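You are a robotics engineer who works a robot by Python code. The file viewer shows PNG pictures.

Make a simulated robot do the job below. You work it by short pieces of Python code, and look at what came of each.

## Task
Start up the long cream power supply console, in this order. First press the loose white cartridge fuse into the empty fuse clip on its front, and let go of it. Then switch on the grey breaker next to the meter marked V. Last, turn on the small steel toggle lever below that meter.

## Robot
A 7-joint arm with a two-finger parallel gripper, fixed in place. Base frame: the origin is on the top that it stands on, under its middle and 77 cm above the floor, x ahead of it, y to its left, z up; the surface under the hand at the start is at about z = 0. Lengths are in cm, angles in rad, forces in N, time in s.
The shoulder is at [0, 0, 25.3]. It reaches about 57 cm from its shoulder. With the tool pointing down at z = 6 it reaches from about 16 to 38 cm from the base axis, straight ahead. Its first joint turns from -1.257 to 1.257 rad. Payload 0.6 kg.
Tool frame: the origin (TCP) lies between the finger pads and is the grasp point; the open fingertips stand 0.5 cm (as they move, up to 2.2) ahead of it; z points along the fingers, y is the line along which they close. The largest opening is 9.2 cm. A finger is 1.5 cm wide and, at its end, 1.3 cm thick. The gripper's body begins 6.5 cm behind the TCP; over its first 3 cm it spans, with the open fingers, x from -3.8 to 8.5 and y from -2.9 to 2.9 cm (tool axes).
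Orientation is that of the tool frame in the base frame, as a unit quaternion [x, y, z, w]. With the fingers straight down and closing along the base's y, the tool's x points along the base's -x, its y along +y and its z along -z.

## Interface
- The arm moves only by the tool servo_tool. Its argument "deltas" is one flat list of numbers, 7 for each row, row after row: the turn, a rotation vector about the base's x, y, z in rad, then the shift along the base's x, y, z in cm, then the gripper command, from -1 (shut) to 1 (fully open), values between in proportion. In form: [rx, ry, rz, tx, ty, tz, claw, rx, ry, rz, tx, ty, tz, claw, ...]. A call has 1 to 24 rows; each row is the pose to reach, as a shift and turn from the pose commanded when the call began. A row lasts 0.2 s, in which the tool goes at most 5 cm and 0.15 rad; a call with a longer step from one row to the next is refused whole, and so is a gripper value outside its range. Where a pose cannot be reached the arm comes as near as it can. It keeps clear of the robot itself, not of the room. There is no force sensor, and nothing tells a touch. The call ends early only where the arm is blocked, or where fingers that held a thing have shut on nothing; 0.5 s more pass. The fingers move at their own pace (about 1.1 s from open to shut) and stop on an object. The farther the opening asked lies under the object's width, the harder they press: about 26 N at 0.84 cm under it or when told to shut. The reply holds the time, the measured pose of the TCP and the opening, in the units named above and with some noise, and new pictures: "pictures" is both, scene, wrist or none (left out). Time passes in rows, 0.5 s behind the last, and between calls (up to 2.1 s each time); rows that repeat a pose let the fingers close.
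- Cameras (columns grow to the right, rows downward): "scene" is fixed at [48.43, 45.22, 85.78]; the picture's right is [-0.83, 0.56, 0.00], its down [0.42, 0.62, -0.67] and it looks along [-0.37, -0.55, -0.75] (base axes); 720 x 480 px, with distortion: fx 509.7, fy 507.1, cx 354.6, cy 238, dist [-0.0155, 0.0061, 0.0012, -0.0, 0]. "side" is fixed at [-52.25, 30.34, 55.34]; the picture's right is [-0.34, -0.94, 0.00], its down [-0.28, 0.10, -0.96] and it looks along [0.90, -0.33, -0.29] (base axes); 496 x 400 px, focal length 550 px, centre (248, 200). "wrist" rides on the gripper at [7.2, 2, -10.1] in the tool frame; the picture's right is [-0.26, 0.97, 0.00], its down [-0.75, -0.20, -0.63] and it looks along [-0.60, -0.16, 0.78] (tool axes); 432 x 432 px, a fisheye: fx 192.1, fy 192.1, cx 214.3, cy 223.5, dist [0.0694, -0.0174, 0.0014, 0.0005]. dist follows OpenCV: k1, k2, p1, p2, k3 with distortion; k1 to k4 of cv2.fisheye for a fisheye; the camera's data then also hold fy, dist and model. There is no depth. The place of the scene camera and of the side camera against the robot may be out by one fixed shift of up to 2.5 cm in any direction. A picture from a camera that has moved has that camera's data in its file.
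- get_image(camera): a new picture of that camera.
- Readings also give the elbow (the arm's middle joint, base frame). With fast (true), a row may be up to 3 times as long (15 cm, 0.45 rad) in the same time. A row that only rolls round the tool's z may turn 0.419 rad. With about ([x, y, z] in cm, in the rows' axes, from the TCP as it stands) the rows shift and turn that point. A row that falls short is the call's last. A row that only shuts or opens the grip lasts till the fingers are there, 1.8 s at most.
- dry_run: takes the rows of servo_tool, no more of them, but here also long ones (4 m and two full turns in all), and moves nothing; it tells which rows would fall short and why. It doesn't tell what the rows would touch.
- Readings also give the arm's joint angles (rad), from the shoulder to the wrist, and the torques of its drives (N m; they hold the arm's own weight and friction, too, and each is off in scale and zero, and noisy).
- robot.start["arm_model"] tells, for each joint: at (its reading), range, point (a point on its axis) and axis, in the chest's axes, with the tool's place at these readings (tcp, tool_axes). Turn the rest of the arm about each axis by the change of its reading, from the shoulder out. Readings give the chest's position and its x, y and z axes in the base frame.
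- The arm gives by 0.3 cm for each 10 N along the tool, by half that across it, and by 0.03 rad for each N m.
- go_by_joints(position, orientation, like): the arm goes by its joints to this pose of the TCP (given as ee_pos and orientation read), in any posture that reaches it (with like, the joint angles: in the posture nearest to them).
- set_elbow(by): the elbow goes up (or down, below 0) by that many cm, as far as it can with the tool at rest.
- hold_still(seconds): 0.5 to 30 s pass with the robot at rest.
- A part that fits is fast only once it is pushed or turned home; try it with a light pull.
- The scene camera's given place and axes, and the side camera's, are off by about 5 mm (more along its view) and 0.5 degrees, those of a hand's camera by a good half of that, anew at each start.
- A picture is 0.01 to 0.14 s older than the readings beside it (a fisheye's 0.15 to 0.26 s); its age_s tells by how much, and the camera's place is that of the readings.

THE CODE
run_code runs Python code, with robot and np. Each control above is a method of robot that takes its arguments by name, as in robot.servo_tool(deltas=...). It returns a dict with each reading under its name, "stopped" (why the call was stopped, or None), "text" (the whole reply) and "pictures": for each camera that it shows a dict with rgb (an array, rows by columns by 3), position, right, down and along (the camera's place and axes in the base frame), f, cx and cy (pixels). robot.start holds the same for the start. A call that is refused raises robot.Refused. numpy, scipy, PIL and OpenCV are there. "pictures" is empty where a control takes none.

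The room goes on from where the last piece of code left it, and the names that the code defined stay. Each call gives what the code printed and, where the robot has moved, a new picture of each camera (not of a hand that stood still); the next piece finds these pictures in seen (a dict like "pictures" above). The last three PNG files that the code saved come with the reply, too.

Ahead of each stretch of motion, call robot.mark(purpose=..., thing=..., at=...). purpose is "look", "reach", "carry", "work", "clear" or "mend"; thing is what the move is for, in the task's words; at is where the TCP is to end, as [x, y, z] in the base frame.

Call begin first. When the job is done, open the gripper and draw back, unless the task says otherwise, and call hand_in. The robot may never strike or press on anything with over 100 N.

Request:
begin()

```text
The code runs in /workdir/runs/start0.
t: 0.0
ee_pos: [23.73, -1.72, 30.95]
orientation: [0.0, 1.0, 0.0, -0.001]
opening: 9.19
joint angles: [0.077, 0.171, 0.002, 1.215, -0.002, 1.756, -0.073]
joint torques: [0.18, -2.97, -0.05, -1.94, 0.02, 0.02, 0.02]
elbow: [5.41, -0.64, 43.52]
chest position: [-0.03, 0.1, 25.3]
chest axes: [[1.0, 0.0, 0.0], [0.0, 1.0, 0.0], [0.0, 0.0, 1.0]]
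at 0 s; pictures: scene, wrist, side
```

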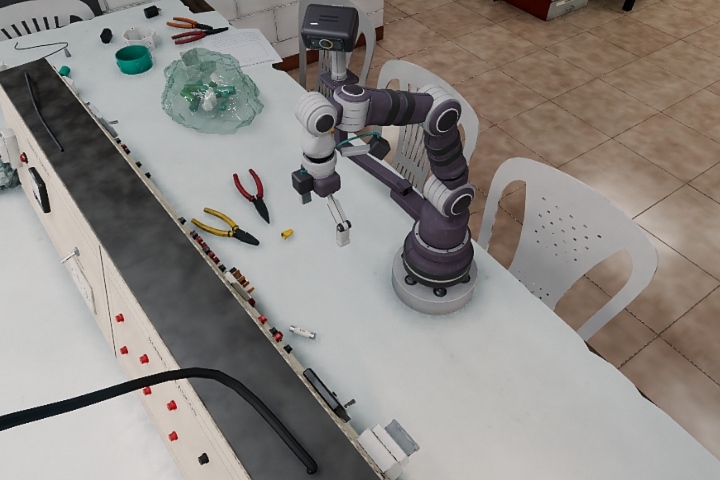

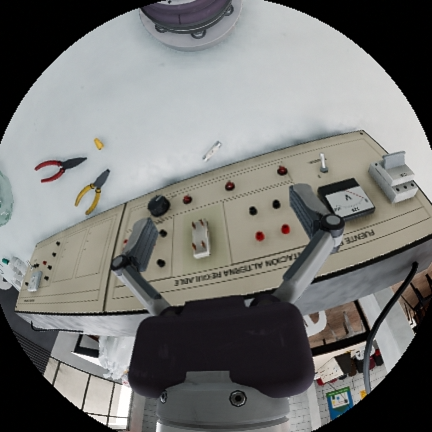

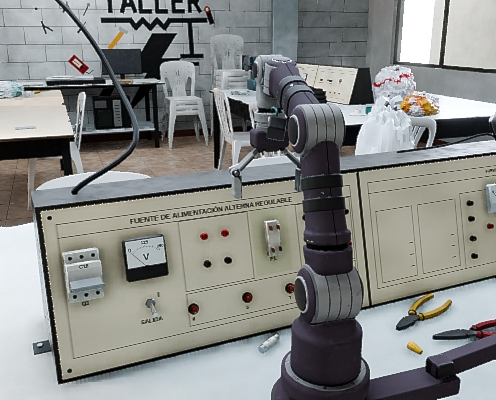

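```python
import cv2, json
from PIL import Image
s=robot.start
print(s.keys())
print(s['arm_model'])
for k,p in s['pictures'].items():
    print(k,{a:b for a,b in p.items() if a!='rgb'})
def crop(p,x0,y0,x1,y1,sc,name):
    im=Image.fromarray(p['rgb'][y0:y1,x0:x1]).resize(((x1-x0)*sc,(y1-y0)*sc),Image.BICUBIC); im.save(name)
P=s['pictures']
crop(P['side'],20,180,320,400,4,'a.png')
crop(P['scene'],180,220,440,480,4,'b.png')
crop(P['wrist'],170,110,432,290,5,'c.png')
```

```text
dict_keys(['stopped', 'text', 't', 'ee_pos', 'orientation', 'opening', 'joint angles', 'joint torques', 'elbow', 'chest position', 'chest axes', 'pictures', 'arm_model'])
{'at': [0.07714, 0.17122, 0.00192, 1.21475, -0.00175, 1.75545, -0.07365], 'range': [[-1.20428, 1.20428], [-1.46608, 2.05949], [-2.56563, 2.56563], [0.03491, 2.56563], [-1.46608, 1.46608], [-2.00713, 2.00713], [-3.00197, 3.00197]], 'point': [[0.0, 0.0, -10.3], [0.0, 0.0, 0.0], [0.97, -0.07, 5.62], [5.45, -0.42, 18.34], [19.04, -1.44, 23.19], [23.66, -1.78, 24.05], [23.66, -1.78, 18.25]], 'axis': [[0.0, 0.0, -1.0], [0.077, 0.997, 0.0], [0.1699, -0.0131, 0.9854], [0.0752, 0.9972, 0.0003], [0.1832, -0.0135, -0.983], [0.0734, 0.9973, 0.0], [0.0001, 0.0, -1.0]], 'slides': [False, False, False, False, False, False, False], 'tcp': [23.66, -1.78, 5.65], 'tool_axes': [[-1.0, -0.0002, -0.0001], [-0.0002, 1.0, 0.0], [0.0001, 0.0, -1.0]]}
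scene {'position': array([48.43, 45.22, 85.78]), 'right': array([-0.8274,  0.5617,  0.    ]), 'down': array([ 0.4191,  0.6174, -0.6657]), 'along': array([-0.3739, -0.5508, -0.7462]), 'f': 509.7, 'cx': 354.6, 'cy': 238.0, 'fy': 507.1, 'dist': array([-0.0155,  0.0061,  0.0012, -0.    ,  0.    ]), 'model': 'radial', 'age_s': 0.117}
wrist {'position': array([16.44,  0.14, 41.1 ]), 'right': array([ 2.618e-01,  9.651e-01, -5.000e-04]), 'down': array([ 0.7539, -0.2042,  0.6244]), 'along': array([ 0.6026, -0.1639, -0.781 ]), 'f': 192.1, 'cx': 214.3, 'cy': 223.5, 'fy': 192.1, 'dist': array([ 0.0694, -0.0174,  0.0014,  0.0005]), 'model': 'fisheye', 'age_s': 0.219}
side {'position': array([-52.25,  30.34,  55.34]), 'right': array([-0.3413, -0.9399,  0.    ]), 'down': array([-0.275 ,  0.0999, -0.9562]), 'along': array([ 0.8988, -0.3264, -0.2926]), 'f': 549.5, 'cx': 248.0, 'cy': 200.0, 'age_s': 0.121}
at 0 s; pictures: a.png, b.png, c.png
```

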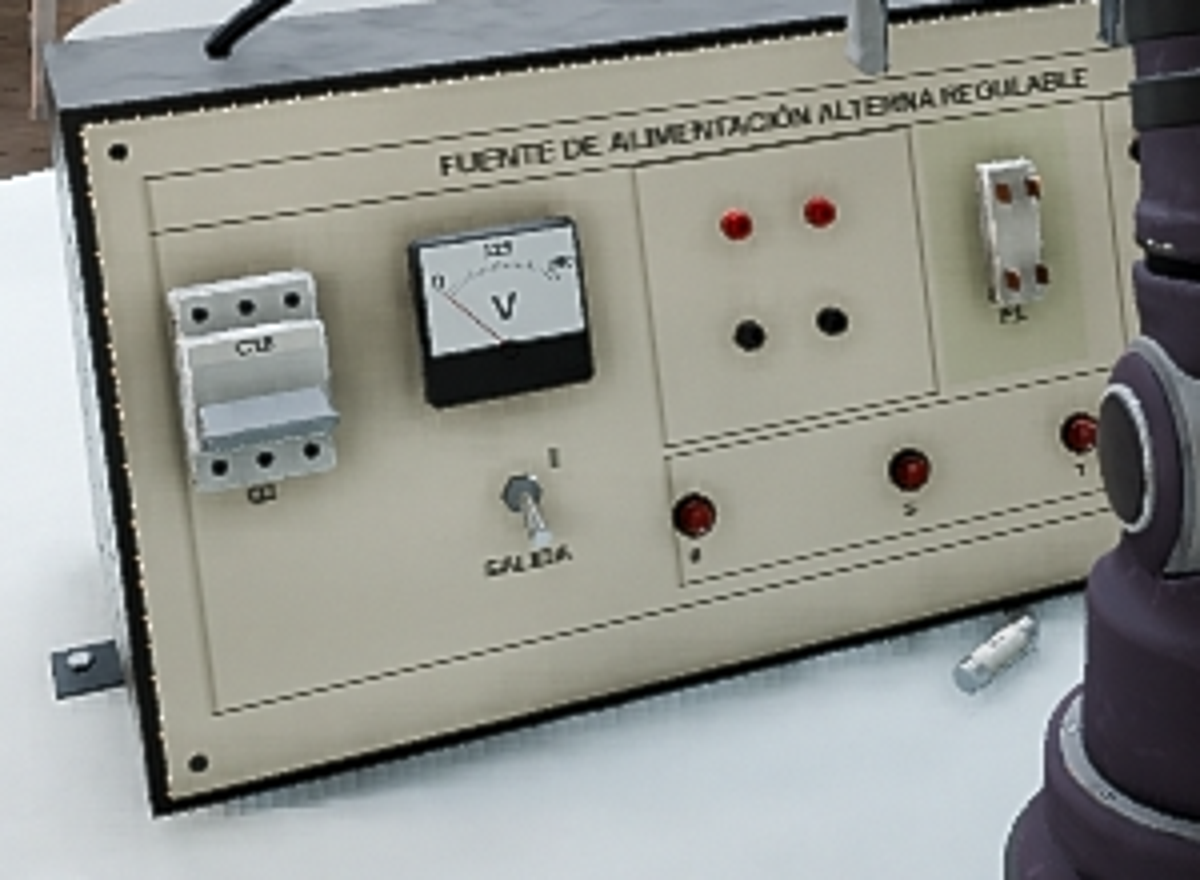

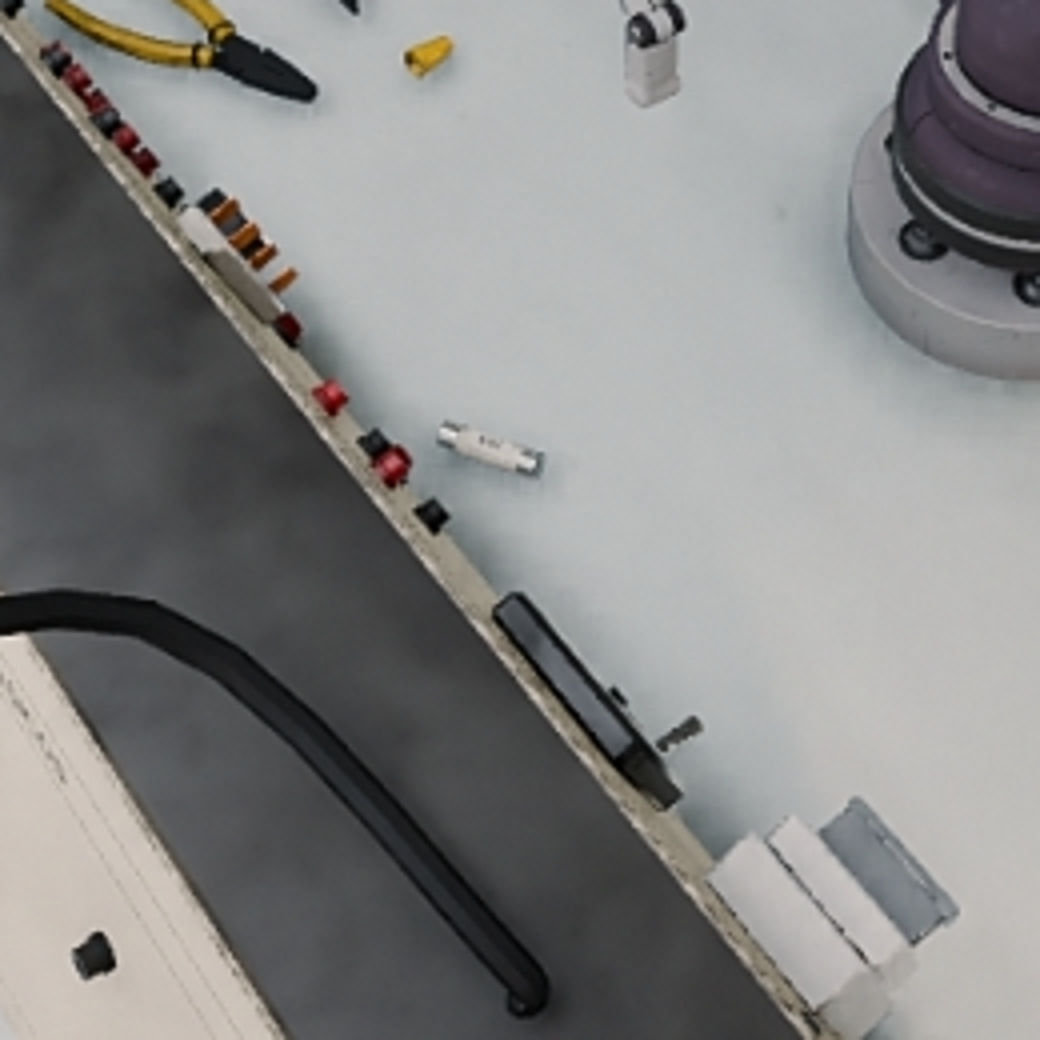

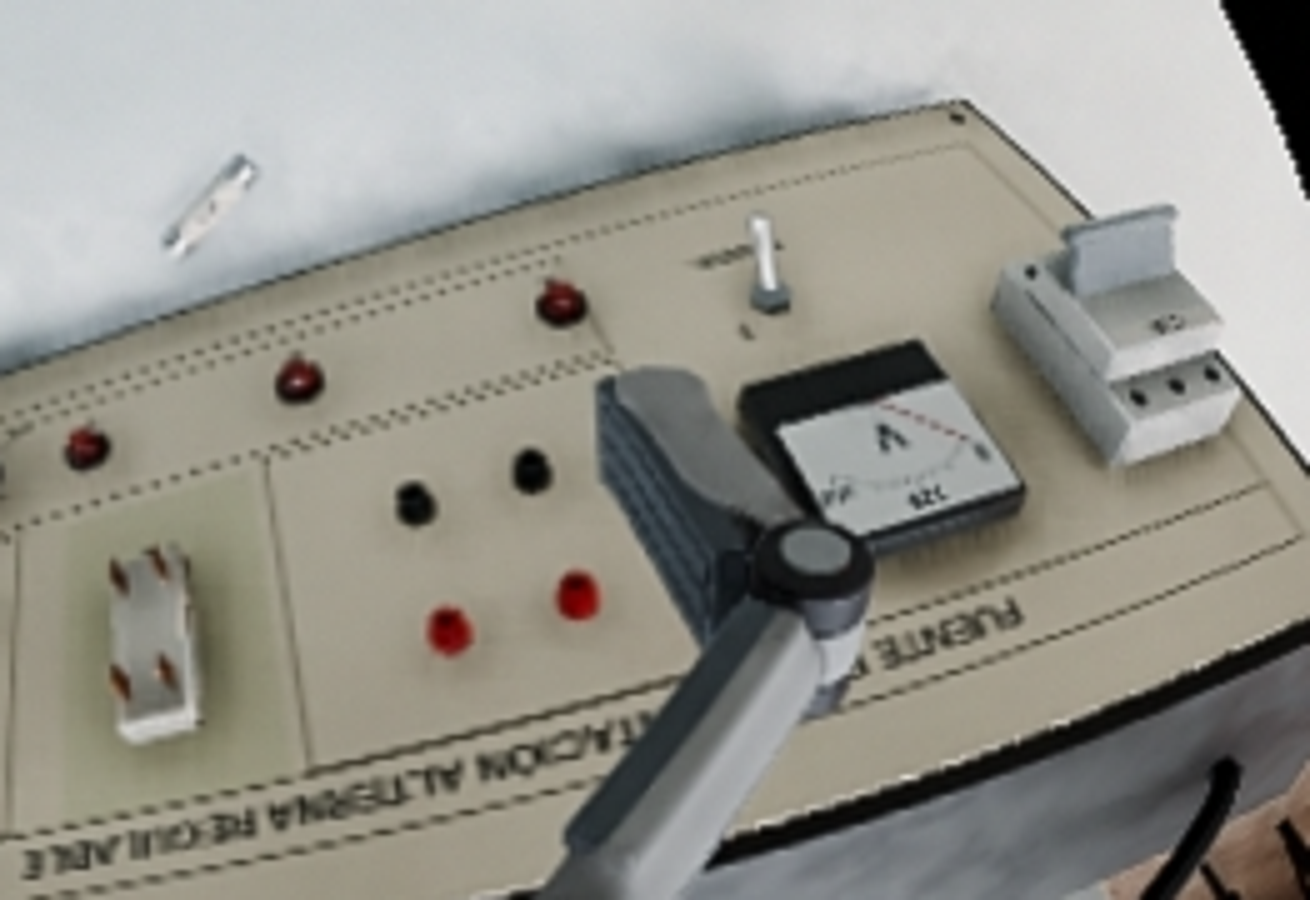

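```python
from scipy.spatial.transform import Rotation as Rot
from scipy.optimize import least_squares
def axes(p):
    M=np.array([p['right'],p['down'],p['along']],float)
    U,_,Vt=np.linalg.svd(M); return U@Vt
def proj(p,X):
    X=np.atleast_2d(np.array(X,float)); c=(X-p['position'])@axes(p).T
    fx=p['f'];fy=p.get('fy',fx);m=p.get('model')
    if m=='fisheye':
        r=np.hypot(c[:,0],c[:,1]);th=np.arctan2(r,c[:,2]);k=p['dist']
        td=th*(1+k[0]*th**2+k[1]*th**4+k[2]*th**6+k[3]*th**8)
        x=c[:,0]/np.maximum(r,1e-9)*td;y=c[:,1]/np.maximum(r,1e-9)*td
    else:
        x=c[:,0]/c[:,2];y=c[:,1]/c[:,2]
        if m=='radial':
            k1,k2,p1,p2,k3=p['dist'];r2=x*x+y*y;g=1+k1*r2+k2*r2**2+k3*r2**3
            x,y=x*g+2*p1*x*y+p2*(r2+2*x*x),y*g+p1*(r2+2*y*y)+2*p2*x*y
    return np.stack([fx*x+p['cx'],fy*y+p['cy']],1)
def ray(p,u,v):
    fx=p['f'];fy=p.get('fy',fx);m=p.get('model')
    x=(u-p['cx'])/fx;y=(v-p['cy'])/fy
    if m=='fisheye':
        td=np.hypot(x,y);th=td;k=p['dist']
        for i in range(30):
            th=th-(th*(1+k[0]*th**2+k[1]*th**4+k[2]*th**6+k[3]*th**8)-td)/(1+3*k[0]*th**2+5*k[1]*th**4+7*k[2]*th**6+9*k[3]*th**8)
        d=np.array([x/td*np.sin(th),y/td*np.sin(th),np.cos(th)])
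    else:
        if m=='radial':
            K=np.array([[fx,0,p['cx']],[0,fy,p['cy']],[0,0,1]])
            x,y=cv2.undistortPoints(np.array([[[u,v]]],float),K,np.array(p['dist']))[0,0]
        d=np.array([x,y,1.]);d/=np.linalg.norm(d)
    return np.array(p['position'],float),d@axes(p)
def tri(obs):
    A=np.zeros((3,3));b=np.zeros(3);R=[]
    for p,u,v in obs:
        o,d=ray(p,u,v);M=np.eye(3)-np.outer(d,d);A+=M;b+=M@o;R.append((o,M))
    X=np.linalg.solve(A,b)
    return X,[round(float(np.linalg.norm(M@(X-o))),2) for o,M in R]
def onz(p,u,v,z):
    o,d=ray(p,u,v);return o+d*(z-o[2])/d[2]
def avg(cam,n=8):
    ims=[robot.get_image(camera=cam)['pictures'][cam] for i in range(n)]
    p=dict(ims[-1]);p['rgb']=np.mean([q['rgb'].astype(float) for q in ims],0).round().astype(np.uint8)
    for k in ['position','right','down','along']: p[k]=np.mean([q[k] for q in ims],0)
    return p
P0={c:avg(c) for c in ['scene','side','wrist']}
print({k:P0['wrist'][k] for k in ['position','right','down','along']})
from PIL import ImageDraw
def crop(p,x0,y0,x1,y1,sc,name,pts=None,grid=10,lines=None):
    im=Image.fromarray(p['rgb'][y0:y1,x0:x1]).resize(((x1-x0)*sc,(y1-y0)*sc),Image.BICUBIC)
    d=ImageDraw.Draw(im)
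    if grid:
        for x in range((x0+grid-1)//grid*grid,x1,grid):
            X=(x-x0+.5)*sc;d.line([X,0,X,8],fill=(255,0,255));d.text((X+2,8),str(x),fill=(255,0,255))
        for y in range((y0+grid-1)//grid*grid,y1,grid):
            Y=(y-y0+.5)*sc;d.line([0,Y,8,Y],fill=(255,0,255));d.text((10,Y-5),str(y),fill=(255,0,255))
    if pts is not None:
        for u,v in pts:
            X=(u-x0+.5)*sc;Y=(v-y0+.5)*sc;d.line([X-5,Y,X+5,Y],fill=(0,255,0));d.line([X,Y-5,X,Y+5],fill=(0,255,0))
    if lines is not None:
        for L in lines:
            d.line([((u-x0+.5)*sc,(v-y0+.5)*sc) for u,v in L],fill=(0,160,255))
    im.save(name)
crop(P0['side'],30,190,180,390,6,'a.png')
crop(P0['side'],170,190,320,390,6,'b.png')
crop(P0['wrist'],140,120,310,280,7,'c.png')
```

```text
{'position': array([16.44,  0.14, 41.1 ]), 'right': array([ 2.618e-01,  9.651e-01, -5.000e-04]), 'down': array([ 0.7539, -0.2042,  0.6244]), 'along': array([ 0.6026, -0.1639, -0.781 ])}
at 0 s; pictures: a.png, b.png, c.png
```

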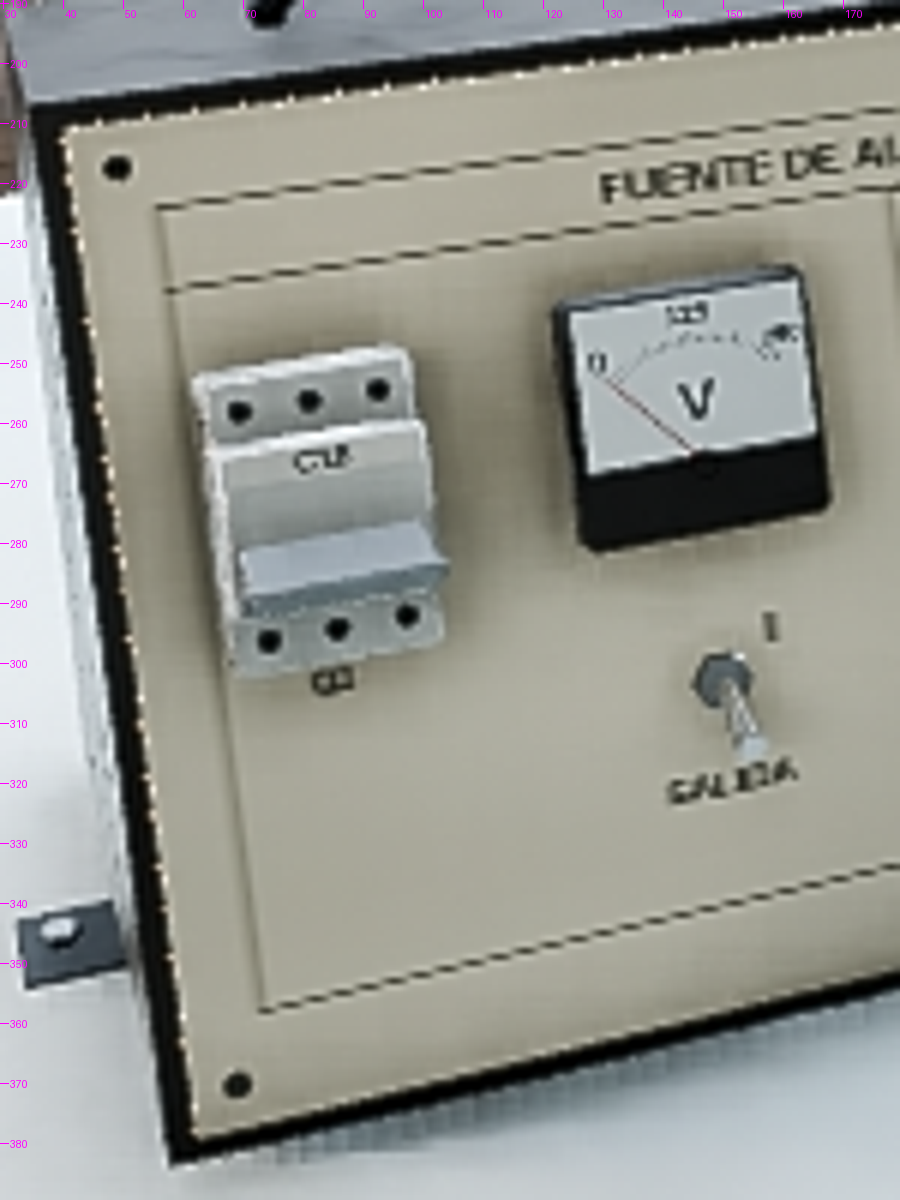

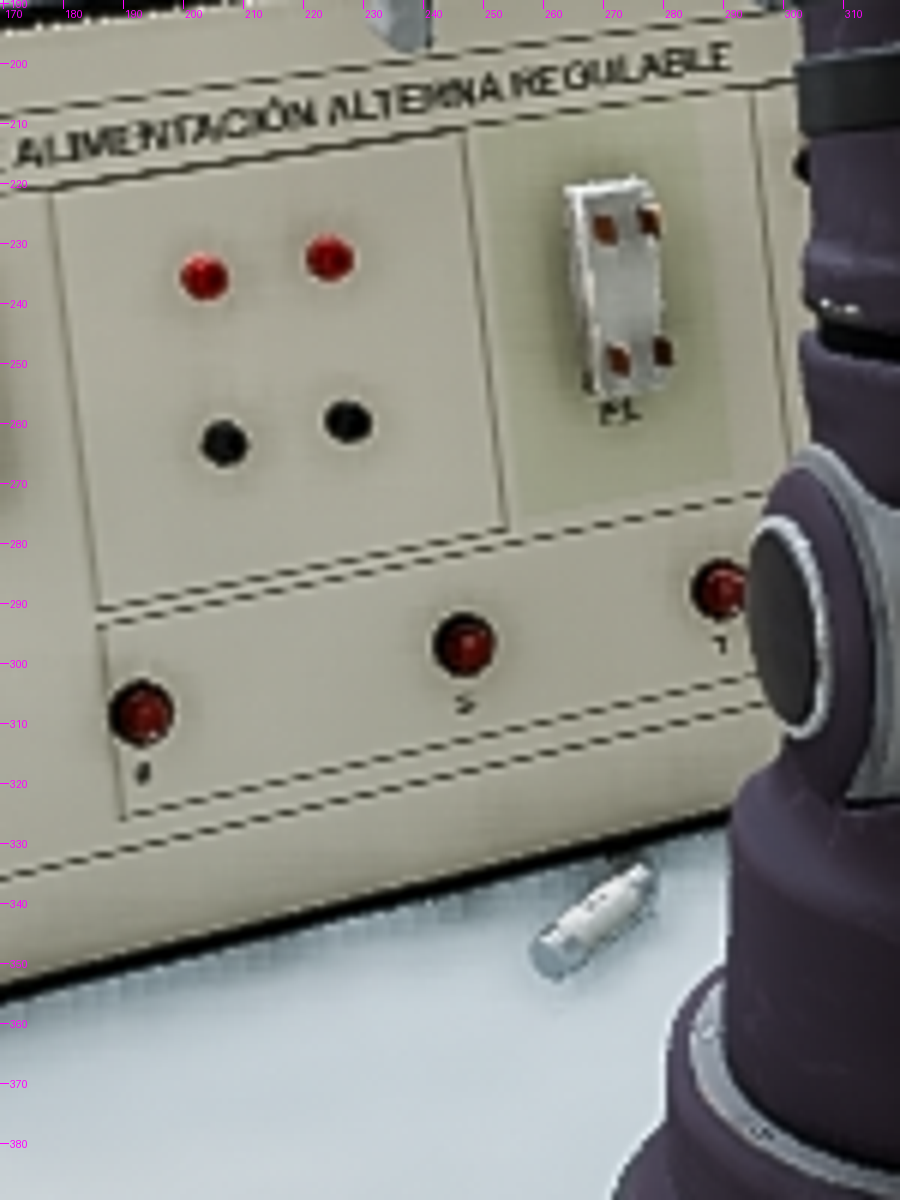

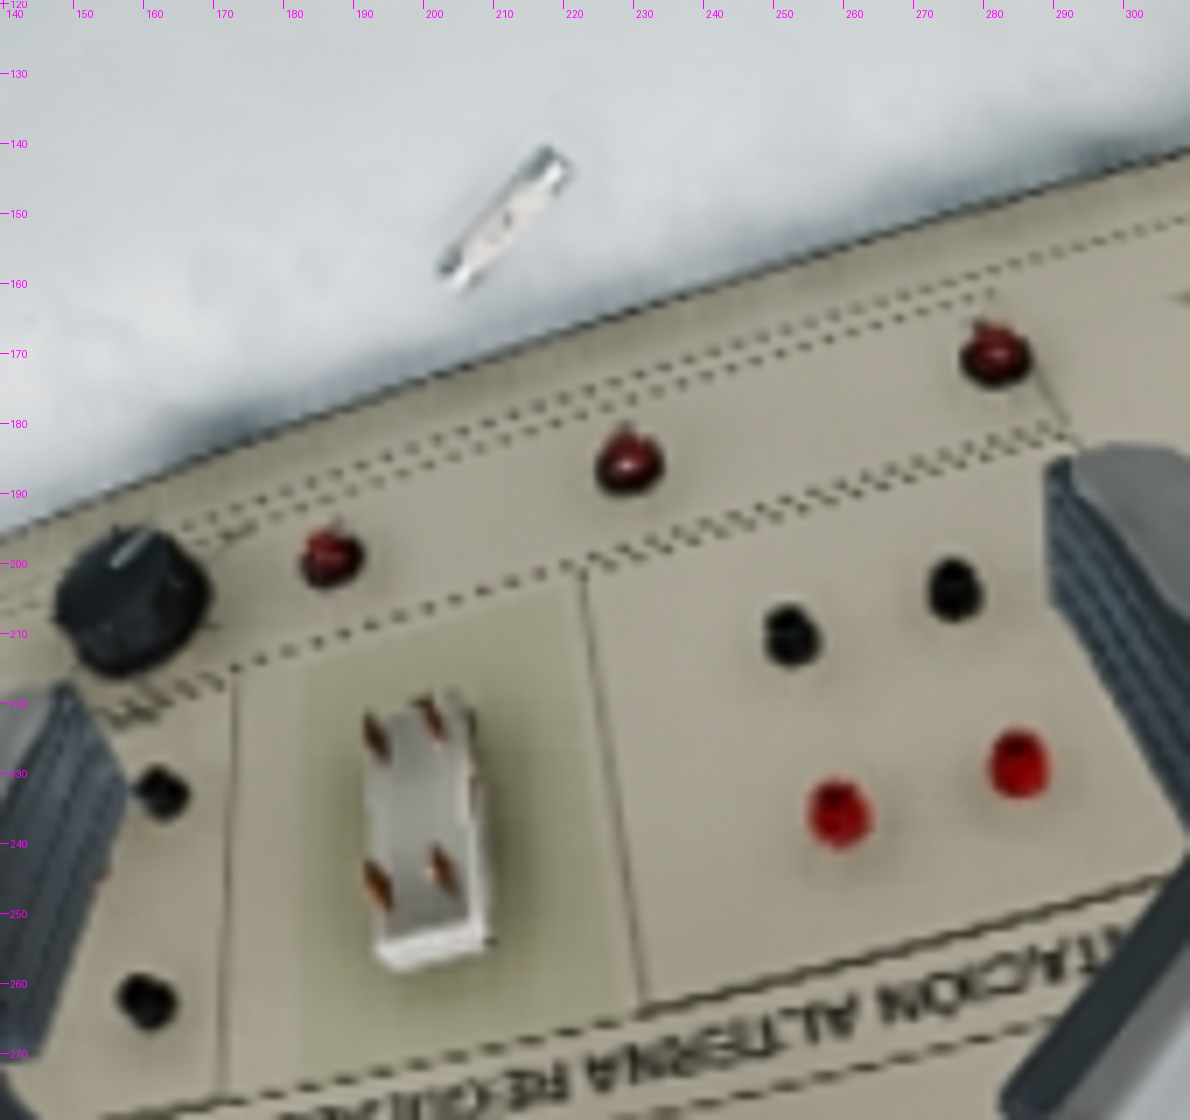

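```python
crop(P0['wrist'],290,120,432,280,7,'a.png')
crop(P0['scene'],210,250,330,370,9,'b.png')
crop(P0['scene'],290,360,430,480,8,'c.png')
```

```text
at 0 s; pictures: a.png, b.png, c.png
```

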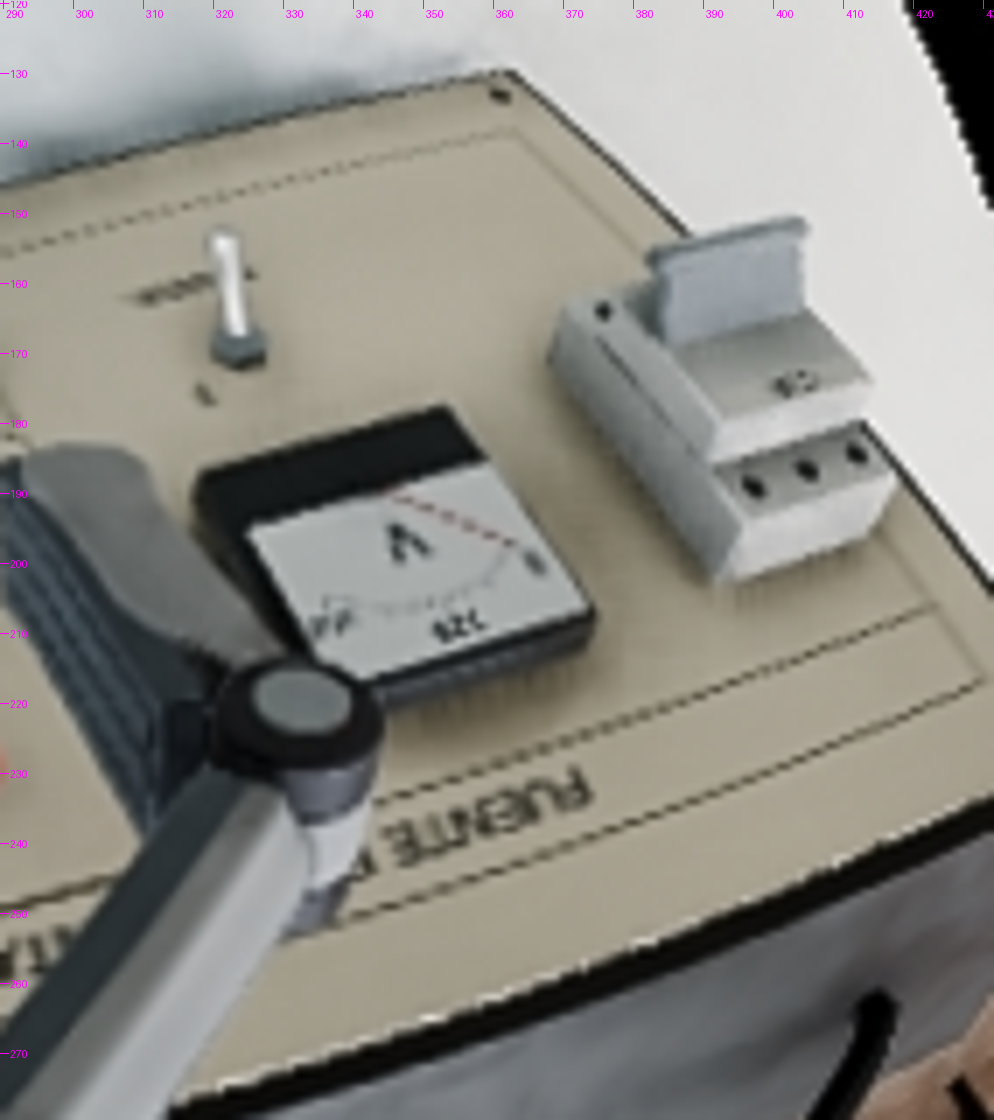

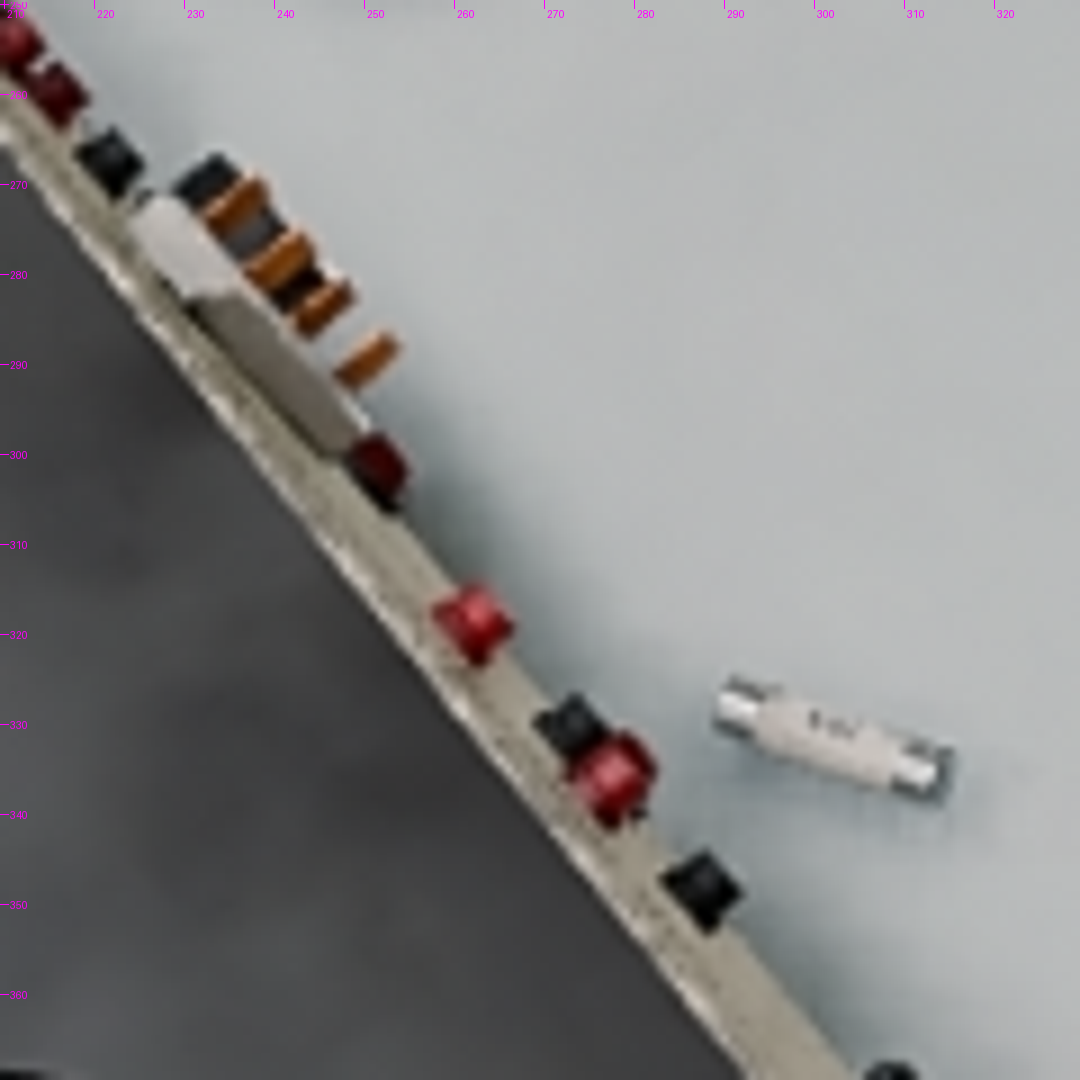

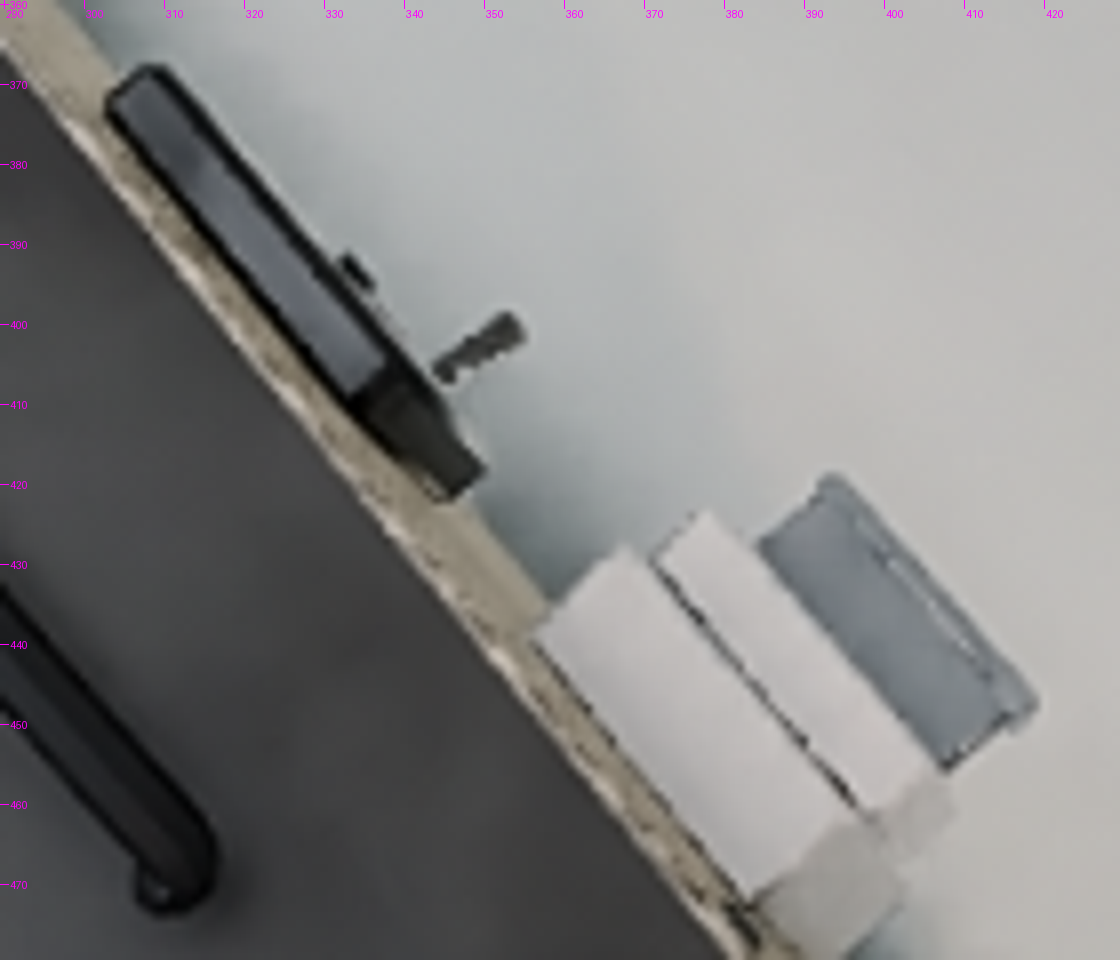

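```python
VIEWS={'side':P0['side'],'scene':P0['scene'],'w0':P0['wrist']}
OBS={}
def add(view,x0,y0,sc,d):
    for k,(X,Y) in d.items(): OBS.setdefault(k,{})[view]=(x0+X/sc-.5,y0+Y/sc-.5)
add('side',30,190,6,dict(scrBL=(238,1085),frTL=(157,207),fr2=(167,291),frBL=(262,1013),h1=(239,411),h2=(309,400),h3=(378,389),h4=(269,641),h5=(338,628),h6=(407,615),mBL=(588,476),mBR=(818,436),mTL=(568,312),mTR=(799,277),tip=(751,748),nut=(722,680),I=(771,627),cBL=(171,1163),bkTR=(424,420),bkTL=(221,456),levR=(446,570),levL=(245,604)))
add('side',170,190,6,dict(r1=(204,277),r2=(329,258),b1=(224,443),b2=(348,421),lR=(141,712),lS=(464,645),lT=(720,590),boxTR=(463,129),boxBR=(507,529),pTL=(604,229),pTR=(650,221),pBL=(619,360),pBR=(663,351),fA=(549,960),fB=(643,880)))
add('w0',140,120,7,dict(r1=(1019,764),r2=(839,813),b1=(954,590),b2=(792,636),lR=(995,357),lS=(629,464),lT=(332,558),boxTR=(645,1012),boxBR=(582,572),pTL=(443,870),pTR=(378,887),pBL=(431,718),pBR=(377,738),fA=(558,158),fB=(449,279)))
add('w0',290,120,7,dict(scrBL=(500,95),frBL=(514,130),frTL=(985,680),fr2=(935,605),h1=(856,454),h2=(807,470),h3=(754,487),h6=(603,311),mBL=(484,463),mBR=(246,529),mTL=(588,607),tip=(223,236),nut=(239,349),I=(205,394),cBL=(513,70),bkTR=(720,421),bkTL=(874,378),levR=(650,257),levL=(806,222)))
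add('scene',210,250,9,dict(r2=(474,622),r1=(610,780),b2=(572,727),b1=(702,890),pTR=(237,202),pTL=(281,261),pBR=(324,306),pBL=(368,361),fB=(720,702),fA=(950,776)))
add('scene',290,360,8,dict(tip=(515,325),bkTR=(705,510),bkTL=(925,770),levR=(832,478),levL=(1035,710)))
def adj(view,cp):
    p=dict(VIEWS[view]);A=axes(p)
    if view.startswith('side'): sh=cp[0:3]+cp[3:6];r=cp[6:9]
    elif view.startswith('scene'): sh=cp[0:3]+cp[9:12];r=cp[12:15]
    else: sh=cp[15:18]@A;r=cp[18:21]
    A=Rot.from_rotvec(r).as_matrix()@A
    p['position']=np.array(p['position'])+sh;p['right'],p['down'],p['along']=A
    return p
SIG=np.array([1.4]*3+[.5]*3+[.007]*3+[.5]*3+[.007]*3+[.25]*3+[.004]*3)
ZP={'cBL':(0,.3),'fA':(.7,.3),'fB':(.7,.3)}
def BA(verbose=True):
    global CP,PT
    names=[k for k in OBS if len(OBS[k])>1]
    X0=np.array([tri([(VIEWS[v],*uv) for v,uv in OBS[k].items()])[0] for k in names])
    idx={v:[i for i,k in enumerate(names) if v in OBS[k]] for v in VIEWS}
    uv={v:np.array([OBS[names[i]][v] for i in idx[v]]) for v in VIEWS}
    def f(x):
        cp=x[:21]*SIG;X=x[21:].reshape(-1,3);r=[x[:21]]
        for v in VIEWS:
            if idx[v]: r.append(((proj(adj(v,cp),X[idx[v]])-uv[v])/.5).ravel())
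        r.append([(X[names.index(k),2]-z)/s for k,(z,s) in ZP.items() if k in names])
        return np.concatenate(r)
    so=least_squares(f,np.r_[np.zeros(21),X0.ravel()],loss='soft_l1',f_scale=2)
    CP=so.x[:21]*SIG;PT=dict(zip(names,so.x[21:].reshape(-1,3)))
    C=np.linalg.inv(so.jac.T@so.jac);sd=np.sqrt(np.diag(C))[21:].reshape(-1,3)
    print('cp',CP.round(3))
    if verbose:
        for i,k in enumerate(names):
            print(k,PT[k].round(2),sd[i].round(2),{v:round(float(np.linalg.norm(proj(adj(v,CP),PT[k])[0]-OBS[k][v])),1) for v in OBS[k]})
np.set_printoptions(suppress=True,linewidth=200)
BA()
```

```text
cp [-0.42  -1.069 -0.532 -0.393  0.184  0.081  0.001  0.002 -0.002  0.33  -0.324 -0.149  0.005  0.003 -0.     0.034 -0.071  0.097  0.     0.002  0.002]
scrBL [29.84 30.66  2.02] [0.35 0.34 0.22] {'side': 0.0, 'w0': 0.0}
frTL [36.1  30.29 25.23] [0.32 0.33 0.21] {'side': 0.1, 'w0': 0.1}
fr2 [35.52 30.28 23.05] [0.32 0.33 0.21] {'side': 0.2, 'w0': 0.2}
frBL [30.41 29.87  3.77] [0.35 0.34 0.22] {'side': 0.2, 'w0': 0.3}
h1 [32.76 28.78 20.4 ] [0.31 0.33 0.2 ] {'side': 0.0, 'w0': 0.0}
h2 [32.9  26.99 20.41] [0.31 0.32 0.2 ] {'side': 0.0, 'w0': 0.0}
h3 [33.06 25.19 20.4 ] [0.31 0.32 0.2 ] {'side': 0.0, 'w0': 0.0}
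h6 [31.49 25.03 14.35] [0.32 0.32 0.2 ] {'side': 0.2, 'w0': 0.3}
mBL [33.58 19.75 16.78] [0.32 0.3  0.19] {'side': 0.0, 'w0': 0.0}
mBR [33.95 13.2  16.9 ] [0.32 0.29 0.2 ] {'side': 0.3, 'w0': 0.3}
mTL [34.63 19.83 21.28] [0.31 0.3  0.2 ] {'side': 0.3, 'w0': 0.2}
tip [30.02 16.18  9.51] [0.3  0.3  0.18] {'side': 0.4, 'w0': 0.6, 'scene': 0.4}
nut [33.18 16.43 10.05] [0.33 0.3  0.2 ] {'side': 0.0, 'w0': 0.0}
I [33.65 14.86 11.23] [0.33 0.3  0.2 ] {'side': 0.0, 'w0': 0.0}
cBL [29.63 32.59  0.16] [0.35 0.35 0.21] {'side': 0.1, 'w0': 0.2}
bkTR [31.65 24.2  19.8 ] [0.3  0.31 0.19] {'side': 0.7, 'w0': 0.6, 'scene': 0.4}
bkTL [31.22 29.44 19.81] [0.3  0.33 0.2 ] {'side': 0.6, 'w0': 0.5, 'scene': 0.4}
levR [28.85 24.08 16.76] [0.3  0.31 0.19] {'side': 0.2, 'w0': 0.6, 'scene': 0.4}
levL [28.41 29.13 16.9 ] [0.3  0.32 0.19] {'side': 0.4, 'w0': 0.3, 'scene': 0.3}
r1 [36.32  5.64 19.94] [0.31 0.28 0.18] {'side': 0.4, 'w0': 0.3, 'scene': 0.2}
r2 [36.73  1.64 19.87] [0.31 0.28 0.18] {'side': 0.2, 'w0': 0.1, 'scene': 0.1}
b1 [35.11  5.52 15.  ] [0.31 0.28 0.18] {'side': 0.2, 'w0': 0.1, 'scene': 0.0}
b2 [35.43  1.5  15.04] [0.31 0.28 0.18] {'side': 0.3, 'w0': 0.2, 'scene': 0.4}
lR [33.02  8.85  7.69] [0.33 0.29 0.21] {'side': 0.2, 'w0': 0.2}
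lS [33.88 -1.63  7.65] [0.35 0.29 0.23] {'side': 0.1, 'w0': 0.1}
lT [ 34.59 -10.61   7.68] [0.37 0.31 0.25] {'side': 0.1, 'w0': 0.1}
boxTR [38.42 -3.22 22.91] [0.42 0.28 0.24] {'side': 0.2, 'w0': 0.2}
boxBR [35.02 -3.41 10.8 ] [0.35 0.29 0.23] {'side': 0.2, 'w0': 0.2}
pTL [36.1  -7.05 19.9 ] [0.32 0.28 0.19] {'side': 0.1, 'w0': 0.1, 'scene': 0.2}
pTR [36.18 -8.62 19.96] [0.32 0.29 0.19] {'side': 0.1, 'w0': 0.1, 'scene': 0.0}
pBL [35.   -7.18 15.88] [0.32 0.29 0.19] {'side': 0.3, 'w0': 0.3, 'scene': 0.3}
pBR [35.14 -8.67 15.96] [0.32 0.29 0.19] {'side': 0.2, 'w0': 0.2, 'scene': 0.0}
fA [26.8  -1.73  0.71] [0.31 0.29 0.19] {'side': 0.1, 'w0': 0.2, 'scene': 0.1}
fB [29.83 -6.01  0.73] [0.32 0.3  0.19] {'side': 0.3, 'w0': 0.7, 'scene': 0.3}
at 0 s; pictures: none, as the robot has not moved
```

```python
def panel():
    global U,V,N,O
    Q=np.array([PT[k] for k in PLANE if k in PT]);O=Q.mean(0)
    N=np.linalg.svd(Q-O)[2][2];N=N*np.sign(-N[0])
    U=np.cross(N,[0,0,1.]);U/=np.linalg.norm(U);V=np.cross(U,N)
    print('N',N.round(4),'U',U.round(4),'V',V.round(4),'tilt',np.degrees(np.arcsin(N[2])).round(2),'yaw',np.degrees(np.arctan2(-N[1],-N[0])).round(2),'res',((Q-O)@N).round(2))
PLANE=['scrBL','frTL','fr2','frBL','I','boxTR','boxBR']
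panel()
def pc(X): return (np.array(X)-O)@np.array([U,V,N]).T
def cp_(c): return O+np.array(c)@np.array([U,V,N])
for k in PT: print(k,pc(PT[k]).round(2))
AM=robot.start['arm_model'];CH=np.array([0,0,25.3])
def fk(q,allp=False):
    R=np.eye(3);t=np.zeros(3);pts=[]
    for i in range(7):
        a=np.array(AM['axis'][i]);a/=np.linalg.norm(a);p=np.array(AM['point'][i])
        pts.append((R@p+t+CH,R@a))
        Ri=Rot.from_rotvec(a*(q[i]-AM['at'][i])).as_matrix()
        t=t+R@(p-Ri@p);R=R@Ri
    X=R@np.array(AM['tcp'])+t+CH;M=R@np.array(AM['tool_axes']).T
    return (X,M,pts) if allp else (X,M)
RG=np.array(AM['range'])
def ik(X,M,q0,w=.02):
    def f(q):
        x,m=fk(q);return np.r_[x-X,20*Rot.from_matrix(m@M.T).as_rotvec(),w*(q-q0)]
    so=least_squares(f,np.clip(q0,RG[:,0]+1e-3,RG[:,1]-1e-3),bounds=(RG[:,0],RG[:,1]));return so.x,np.linalg.norm(so.fun[:6])
def frame(z,x):
    z=np.array(z,float);z/=np.linalg.norm(z);x=np.array(x,float);x=x-z*(x@z);x/=np.linalg.norm(x);return np.array([x,np.cross(z,x),z]).T
q0=np.array(AM['at'])
FC=(PT['fA']+PT['fB'])/2;fd=PT['fA']-PT['fB']
Mg=frame([0,0,-1],fd)
qg,e=ik(np.r_[FC[:2],2.4],Mg,q0);print(qg.round(2),e)
CL=np.mean([PT[k] for k in ['pTL','pTR','pBL','pBR']],0)
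for sg in (-1,1):
  Mi=frame(-N,sg*V)
  for d in (1.7,5,8,10):
    q,e=ik(CL+N*d,Mi,qg);print(sg,d,q.round(2),round(e,3))
r=robot.get_image(camera='side');print(r['text'])
```

```text
N [-0.9622 -0.0816  0.2597] U [-0.0845  0.9964  0.    ] V [0.2587 0.0219 0.9657] tilt 15.05 yaw 4.85 res [-0.01  0.02  0.02 -0.04  0.01 -0.08  0.07]
scrBL [ 12.5  -12.55  -0.01]
frTL [11.61 11.47  0.02]
fr2 [11.65  9.22  0.02]
frBL [ 11.67 -10.73  -0.04]
h1 [10.39  5.91  2.1 ]
h2 [8.59 5.91 2.12]
h3 [6.78 5.91 2.12]
h6 [ 6.75 -0.34  2.07]
mBL [1.32 2.43 1.12]
mBR [-5.24  2.49  1.32]
mTL [1.31 7.05 1.27]
tip [-1.94 -5.59  2.95]
nut [-1.95 -4.25  0.03]
I [-3.56 -3.02  0.01]
cBL [ 14.45 -14.36  -0.45]
bkTR [5.91 4.94 3.39]
bkTL [11.18  4.96  3.38]
levR [6.03 1.28 5.31]
levL [11.1   1.41  5.35]
r1 [-12.98   5.88   0.46]
r2 [-16.99   5.83   0.36]
b1 [-12.99   0.8    0.35]
b2 [-17.02   0.82   0.38]
lR [-9.49 -6.74  0.19]
lS [-20.01  -6.78   0.2 ]
lT [-29.02  -6.76   0.26]
boxTR [-21.98   9.09  -0.08]
boxBR [-21.88  -3.48   0.07]
pTL [-25.6    5.51   1.69]
pTR [-27.17   5.55   1.75]
pBL [-25.64   1.33   1.72]
pBR [-27.13   1.42   1.72]
fA [-19.52 -15.32   5.22]
fB [-24.03 -14.61   2.66]
[0.21 0.9  0.13 1.66 0.12 0.58 0.76] 6.376733709609334e-05
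-1 1.7 [ 0.86  0.66  0.13  2.32 -1.03 -0.62 -1.16] 0.0
-1 5 [ 1.05  0.61  0.16  2.49 -1.14 -0.53 -1.35] 0.0
-1 8 [ 1.2   0.55  0.13  2.57 -1.2  -0.35 -1.43] 0.723
-1 10 [ 1.2   0.5  -0.02  2.57 -1.29 -0.18 -1.42] 1.634
1 1.7 [ 1.03  0.69  0.35  2.32 -0.91 -0.61  1.96] 0.0
1 5 [ 1.08  0.61  0.19  2.49 -1.12 -0.53  1.79] 0.0
1 8 [ 1.2   0.55  0.13  2.57 -1.2  -0.35  1.71] 0.724
1 10 [ 1.2   0.5  -0.02  2.57 -1.29 -0.18  1.72] 1.634
taken
at 0 s; pictures: none, as the robot has not moved
```

```python
from scipy.spatial.transform import Slerp
CMD={'X':np.array([23.68,-1.76,30.95]),'M':np.diag([-1.,1,-1]),'c':1.0}
def claw(w): return float(np.clip(w/4.6-1,-1,1))
def rows_of(path):
    out=[]
    for X,M,c in path:
        out+=list(Rot.from_matrix(M@CMD['M'].T).as_rotvec())+list(np.array(X)-CMD['X'])+[c]
    return [float(a) for a in out]
def ease(n,k=.6):
    t=np.arange(1,n+1)/n;return (1-k)*t+k*(3*t*t-2*t**3)
def seg(A,B,n,k=.6,cfast=True):
    sl=Slerp([0,1],Rot.from_matrix([A[1],B[1]]))
    return [(np.array(A[0])+(np.array(B[0])-np.array(A[0]))*s,sl(min(s,1)).as_matrix(),B[2] if cfast else A[2]+(B[2]-A[2])*s) for s in ease(n,k)]
def cur(): return (CMD['X'].copy(),CMD['M'].copy(),CMD['c'])
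LOG=[]
def go(path,**kw):
    r=robot.servo_tool(deltas=rows_of(path),**kw);LOG.append(r)
    X,M,c=path[-1];CMD.update(X=np.array(X,float),M=M,c=c)
    print(r['text']);print('stopped',r['stopped'],'err',(np.array(r['ee_pos'])-X).round(2),(Rot.from_quat(r['orientation'])*Rot.from_matrix(M).inv()).as_rotvec().round(3))
    return r
def dry(path): print(robot.dry_run(deltas=rows_of(path))['text'])
T=np.r_[FC[:2],7.0]
path=seg(cur(),(T,Mg,claw(3.6)),10)
dry(path)
robot.mark(purpose='reach',thing='white cartridge fuse',at=[float(FC[0]),float(FC[1]),2.4])
r=go(path)
```

```text
every row is in reach
t: 2.6
ee_pos: [28.29, -3.94, 7.01]
orientation: [0.46, 0.888, 0.0, -0.001]
opening: 3.65
joint angles: [0.255, 0.731, 0.195, 1.686, 0.175, 0.728, 0.731]
joint torques: [0.14, -3.84, 0.59, -1.52, 0.02, -0.05, 0.06]
elbow: [13.83, -3.28, 37.87]
joints allow a turn about the tool's z of: [2.793, -4.363]
chest position: [-0.03, 0.1, 25.3]
chest axes: [[1.0, 0.0, 0.0], [0.0, 1.0, 0.0], [0.0, 0.0, 1.0]]
stopped None err [-0.03 -0.07  0.01] [ 0.001  0.002 -0.002]
at 3 s; pictures: scene, wrist, side
```

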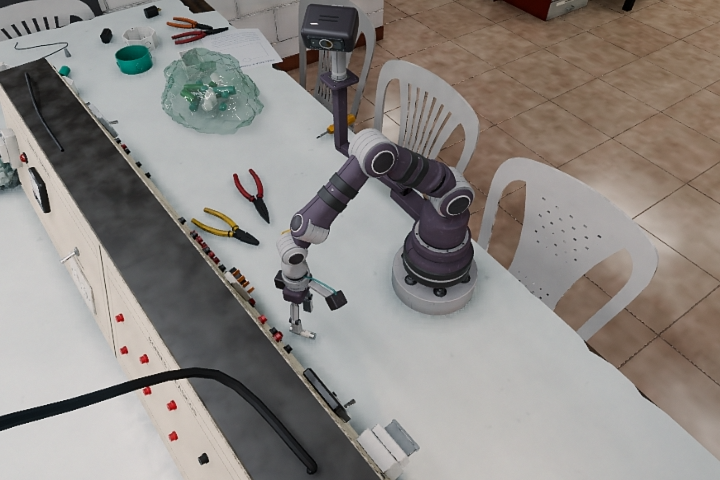

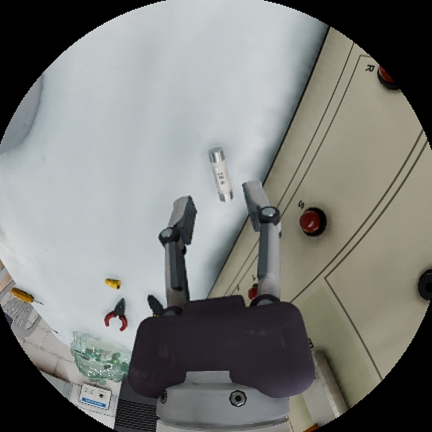

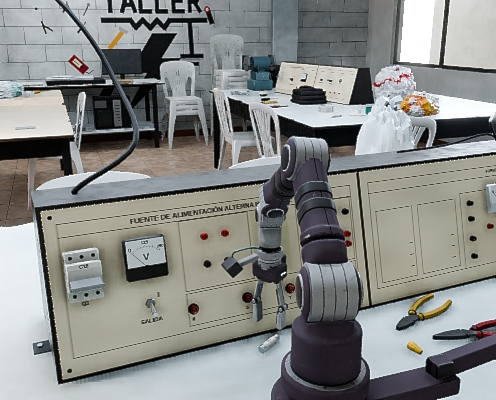

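```python
def snap(tag,n=8):
    out={}
    for c,nm in (('wrist','w'),('scene','scene'),('side','side')):
        out[c]=avg(c,n);VIEWS[nm+tag]=out[c]
    POSE[tag]=cur()
    return out
POSE={}
P1=snap('1')
print({k:P1['wrist'][k] for k in ['position','right','down','along']})
def tl(v,pose=None):
    pose=pose or cur();return pose[0]+np.atleast_2d(v)@pose[1].T
tips=[[sx*.75,sy*1.82,1.95] for sx in(-1,1) for sy in(-1,1)]
pts=np.r_[[PT[k] for k in ['fA','fB','lS','boxBR']],tl(tips)]
crop(P1['wrist'],160,130,290,250,8,'a.png',proj(adj('w1',CP),pts))
crop(P1['side'],235,270,315,365,11,'b.png',proj(adj('side1',CP),pts))
crop(P1['wrist'],270,180,432,320,7,'c.png',proj(adj('w1',CP),list(PT.values())))
```

```text
{'position': array([25.73,  3.04, 17.17]), 'right': array([ 0.9392,  0.3435, -0.0021]), 'down': array([ 0.27  , -0.7342,  0.6229]), 'along': array([ 0.2124, -0.5856, -0.7823])}
at 3 s; pictures: a.png, b.png, c.png
```

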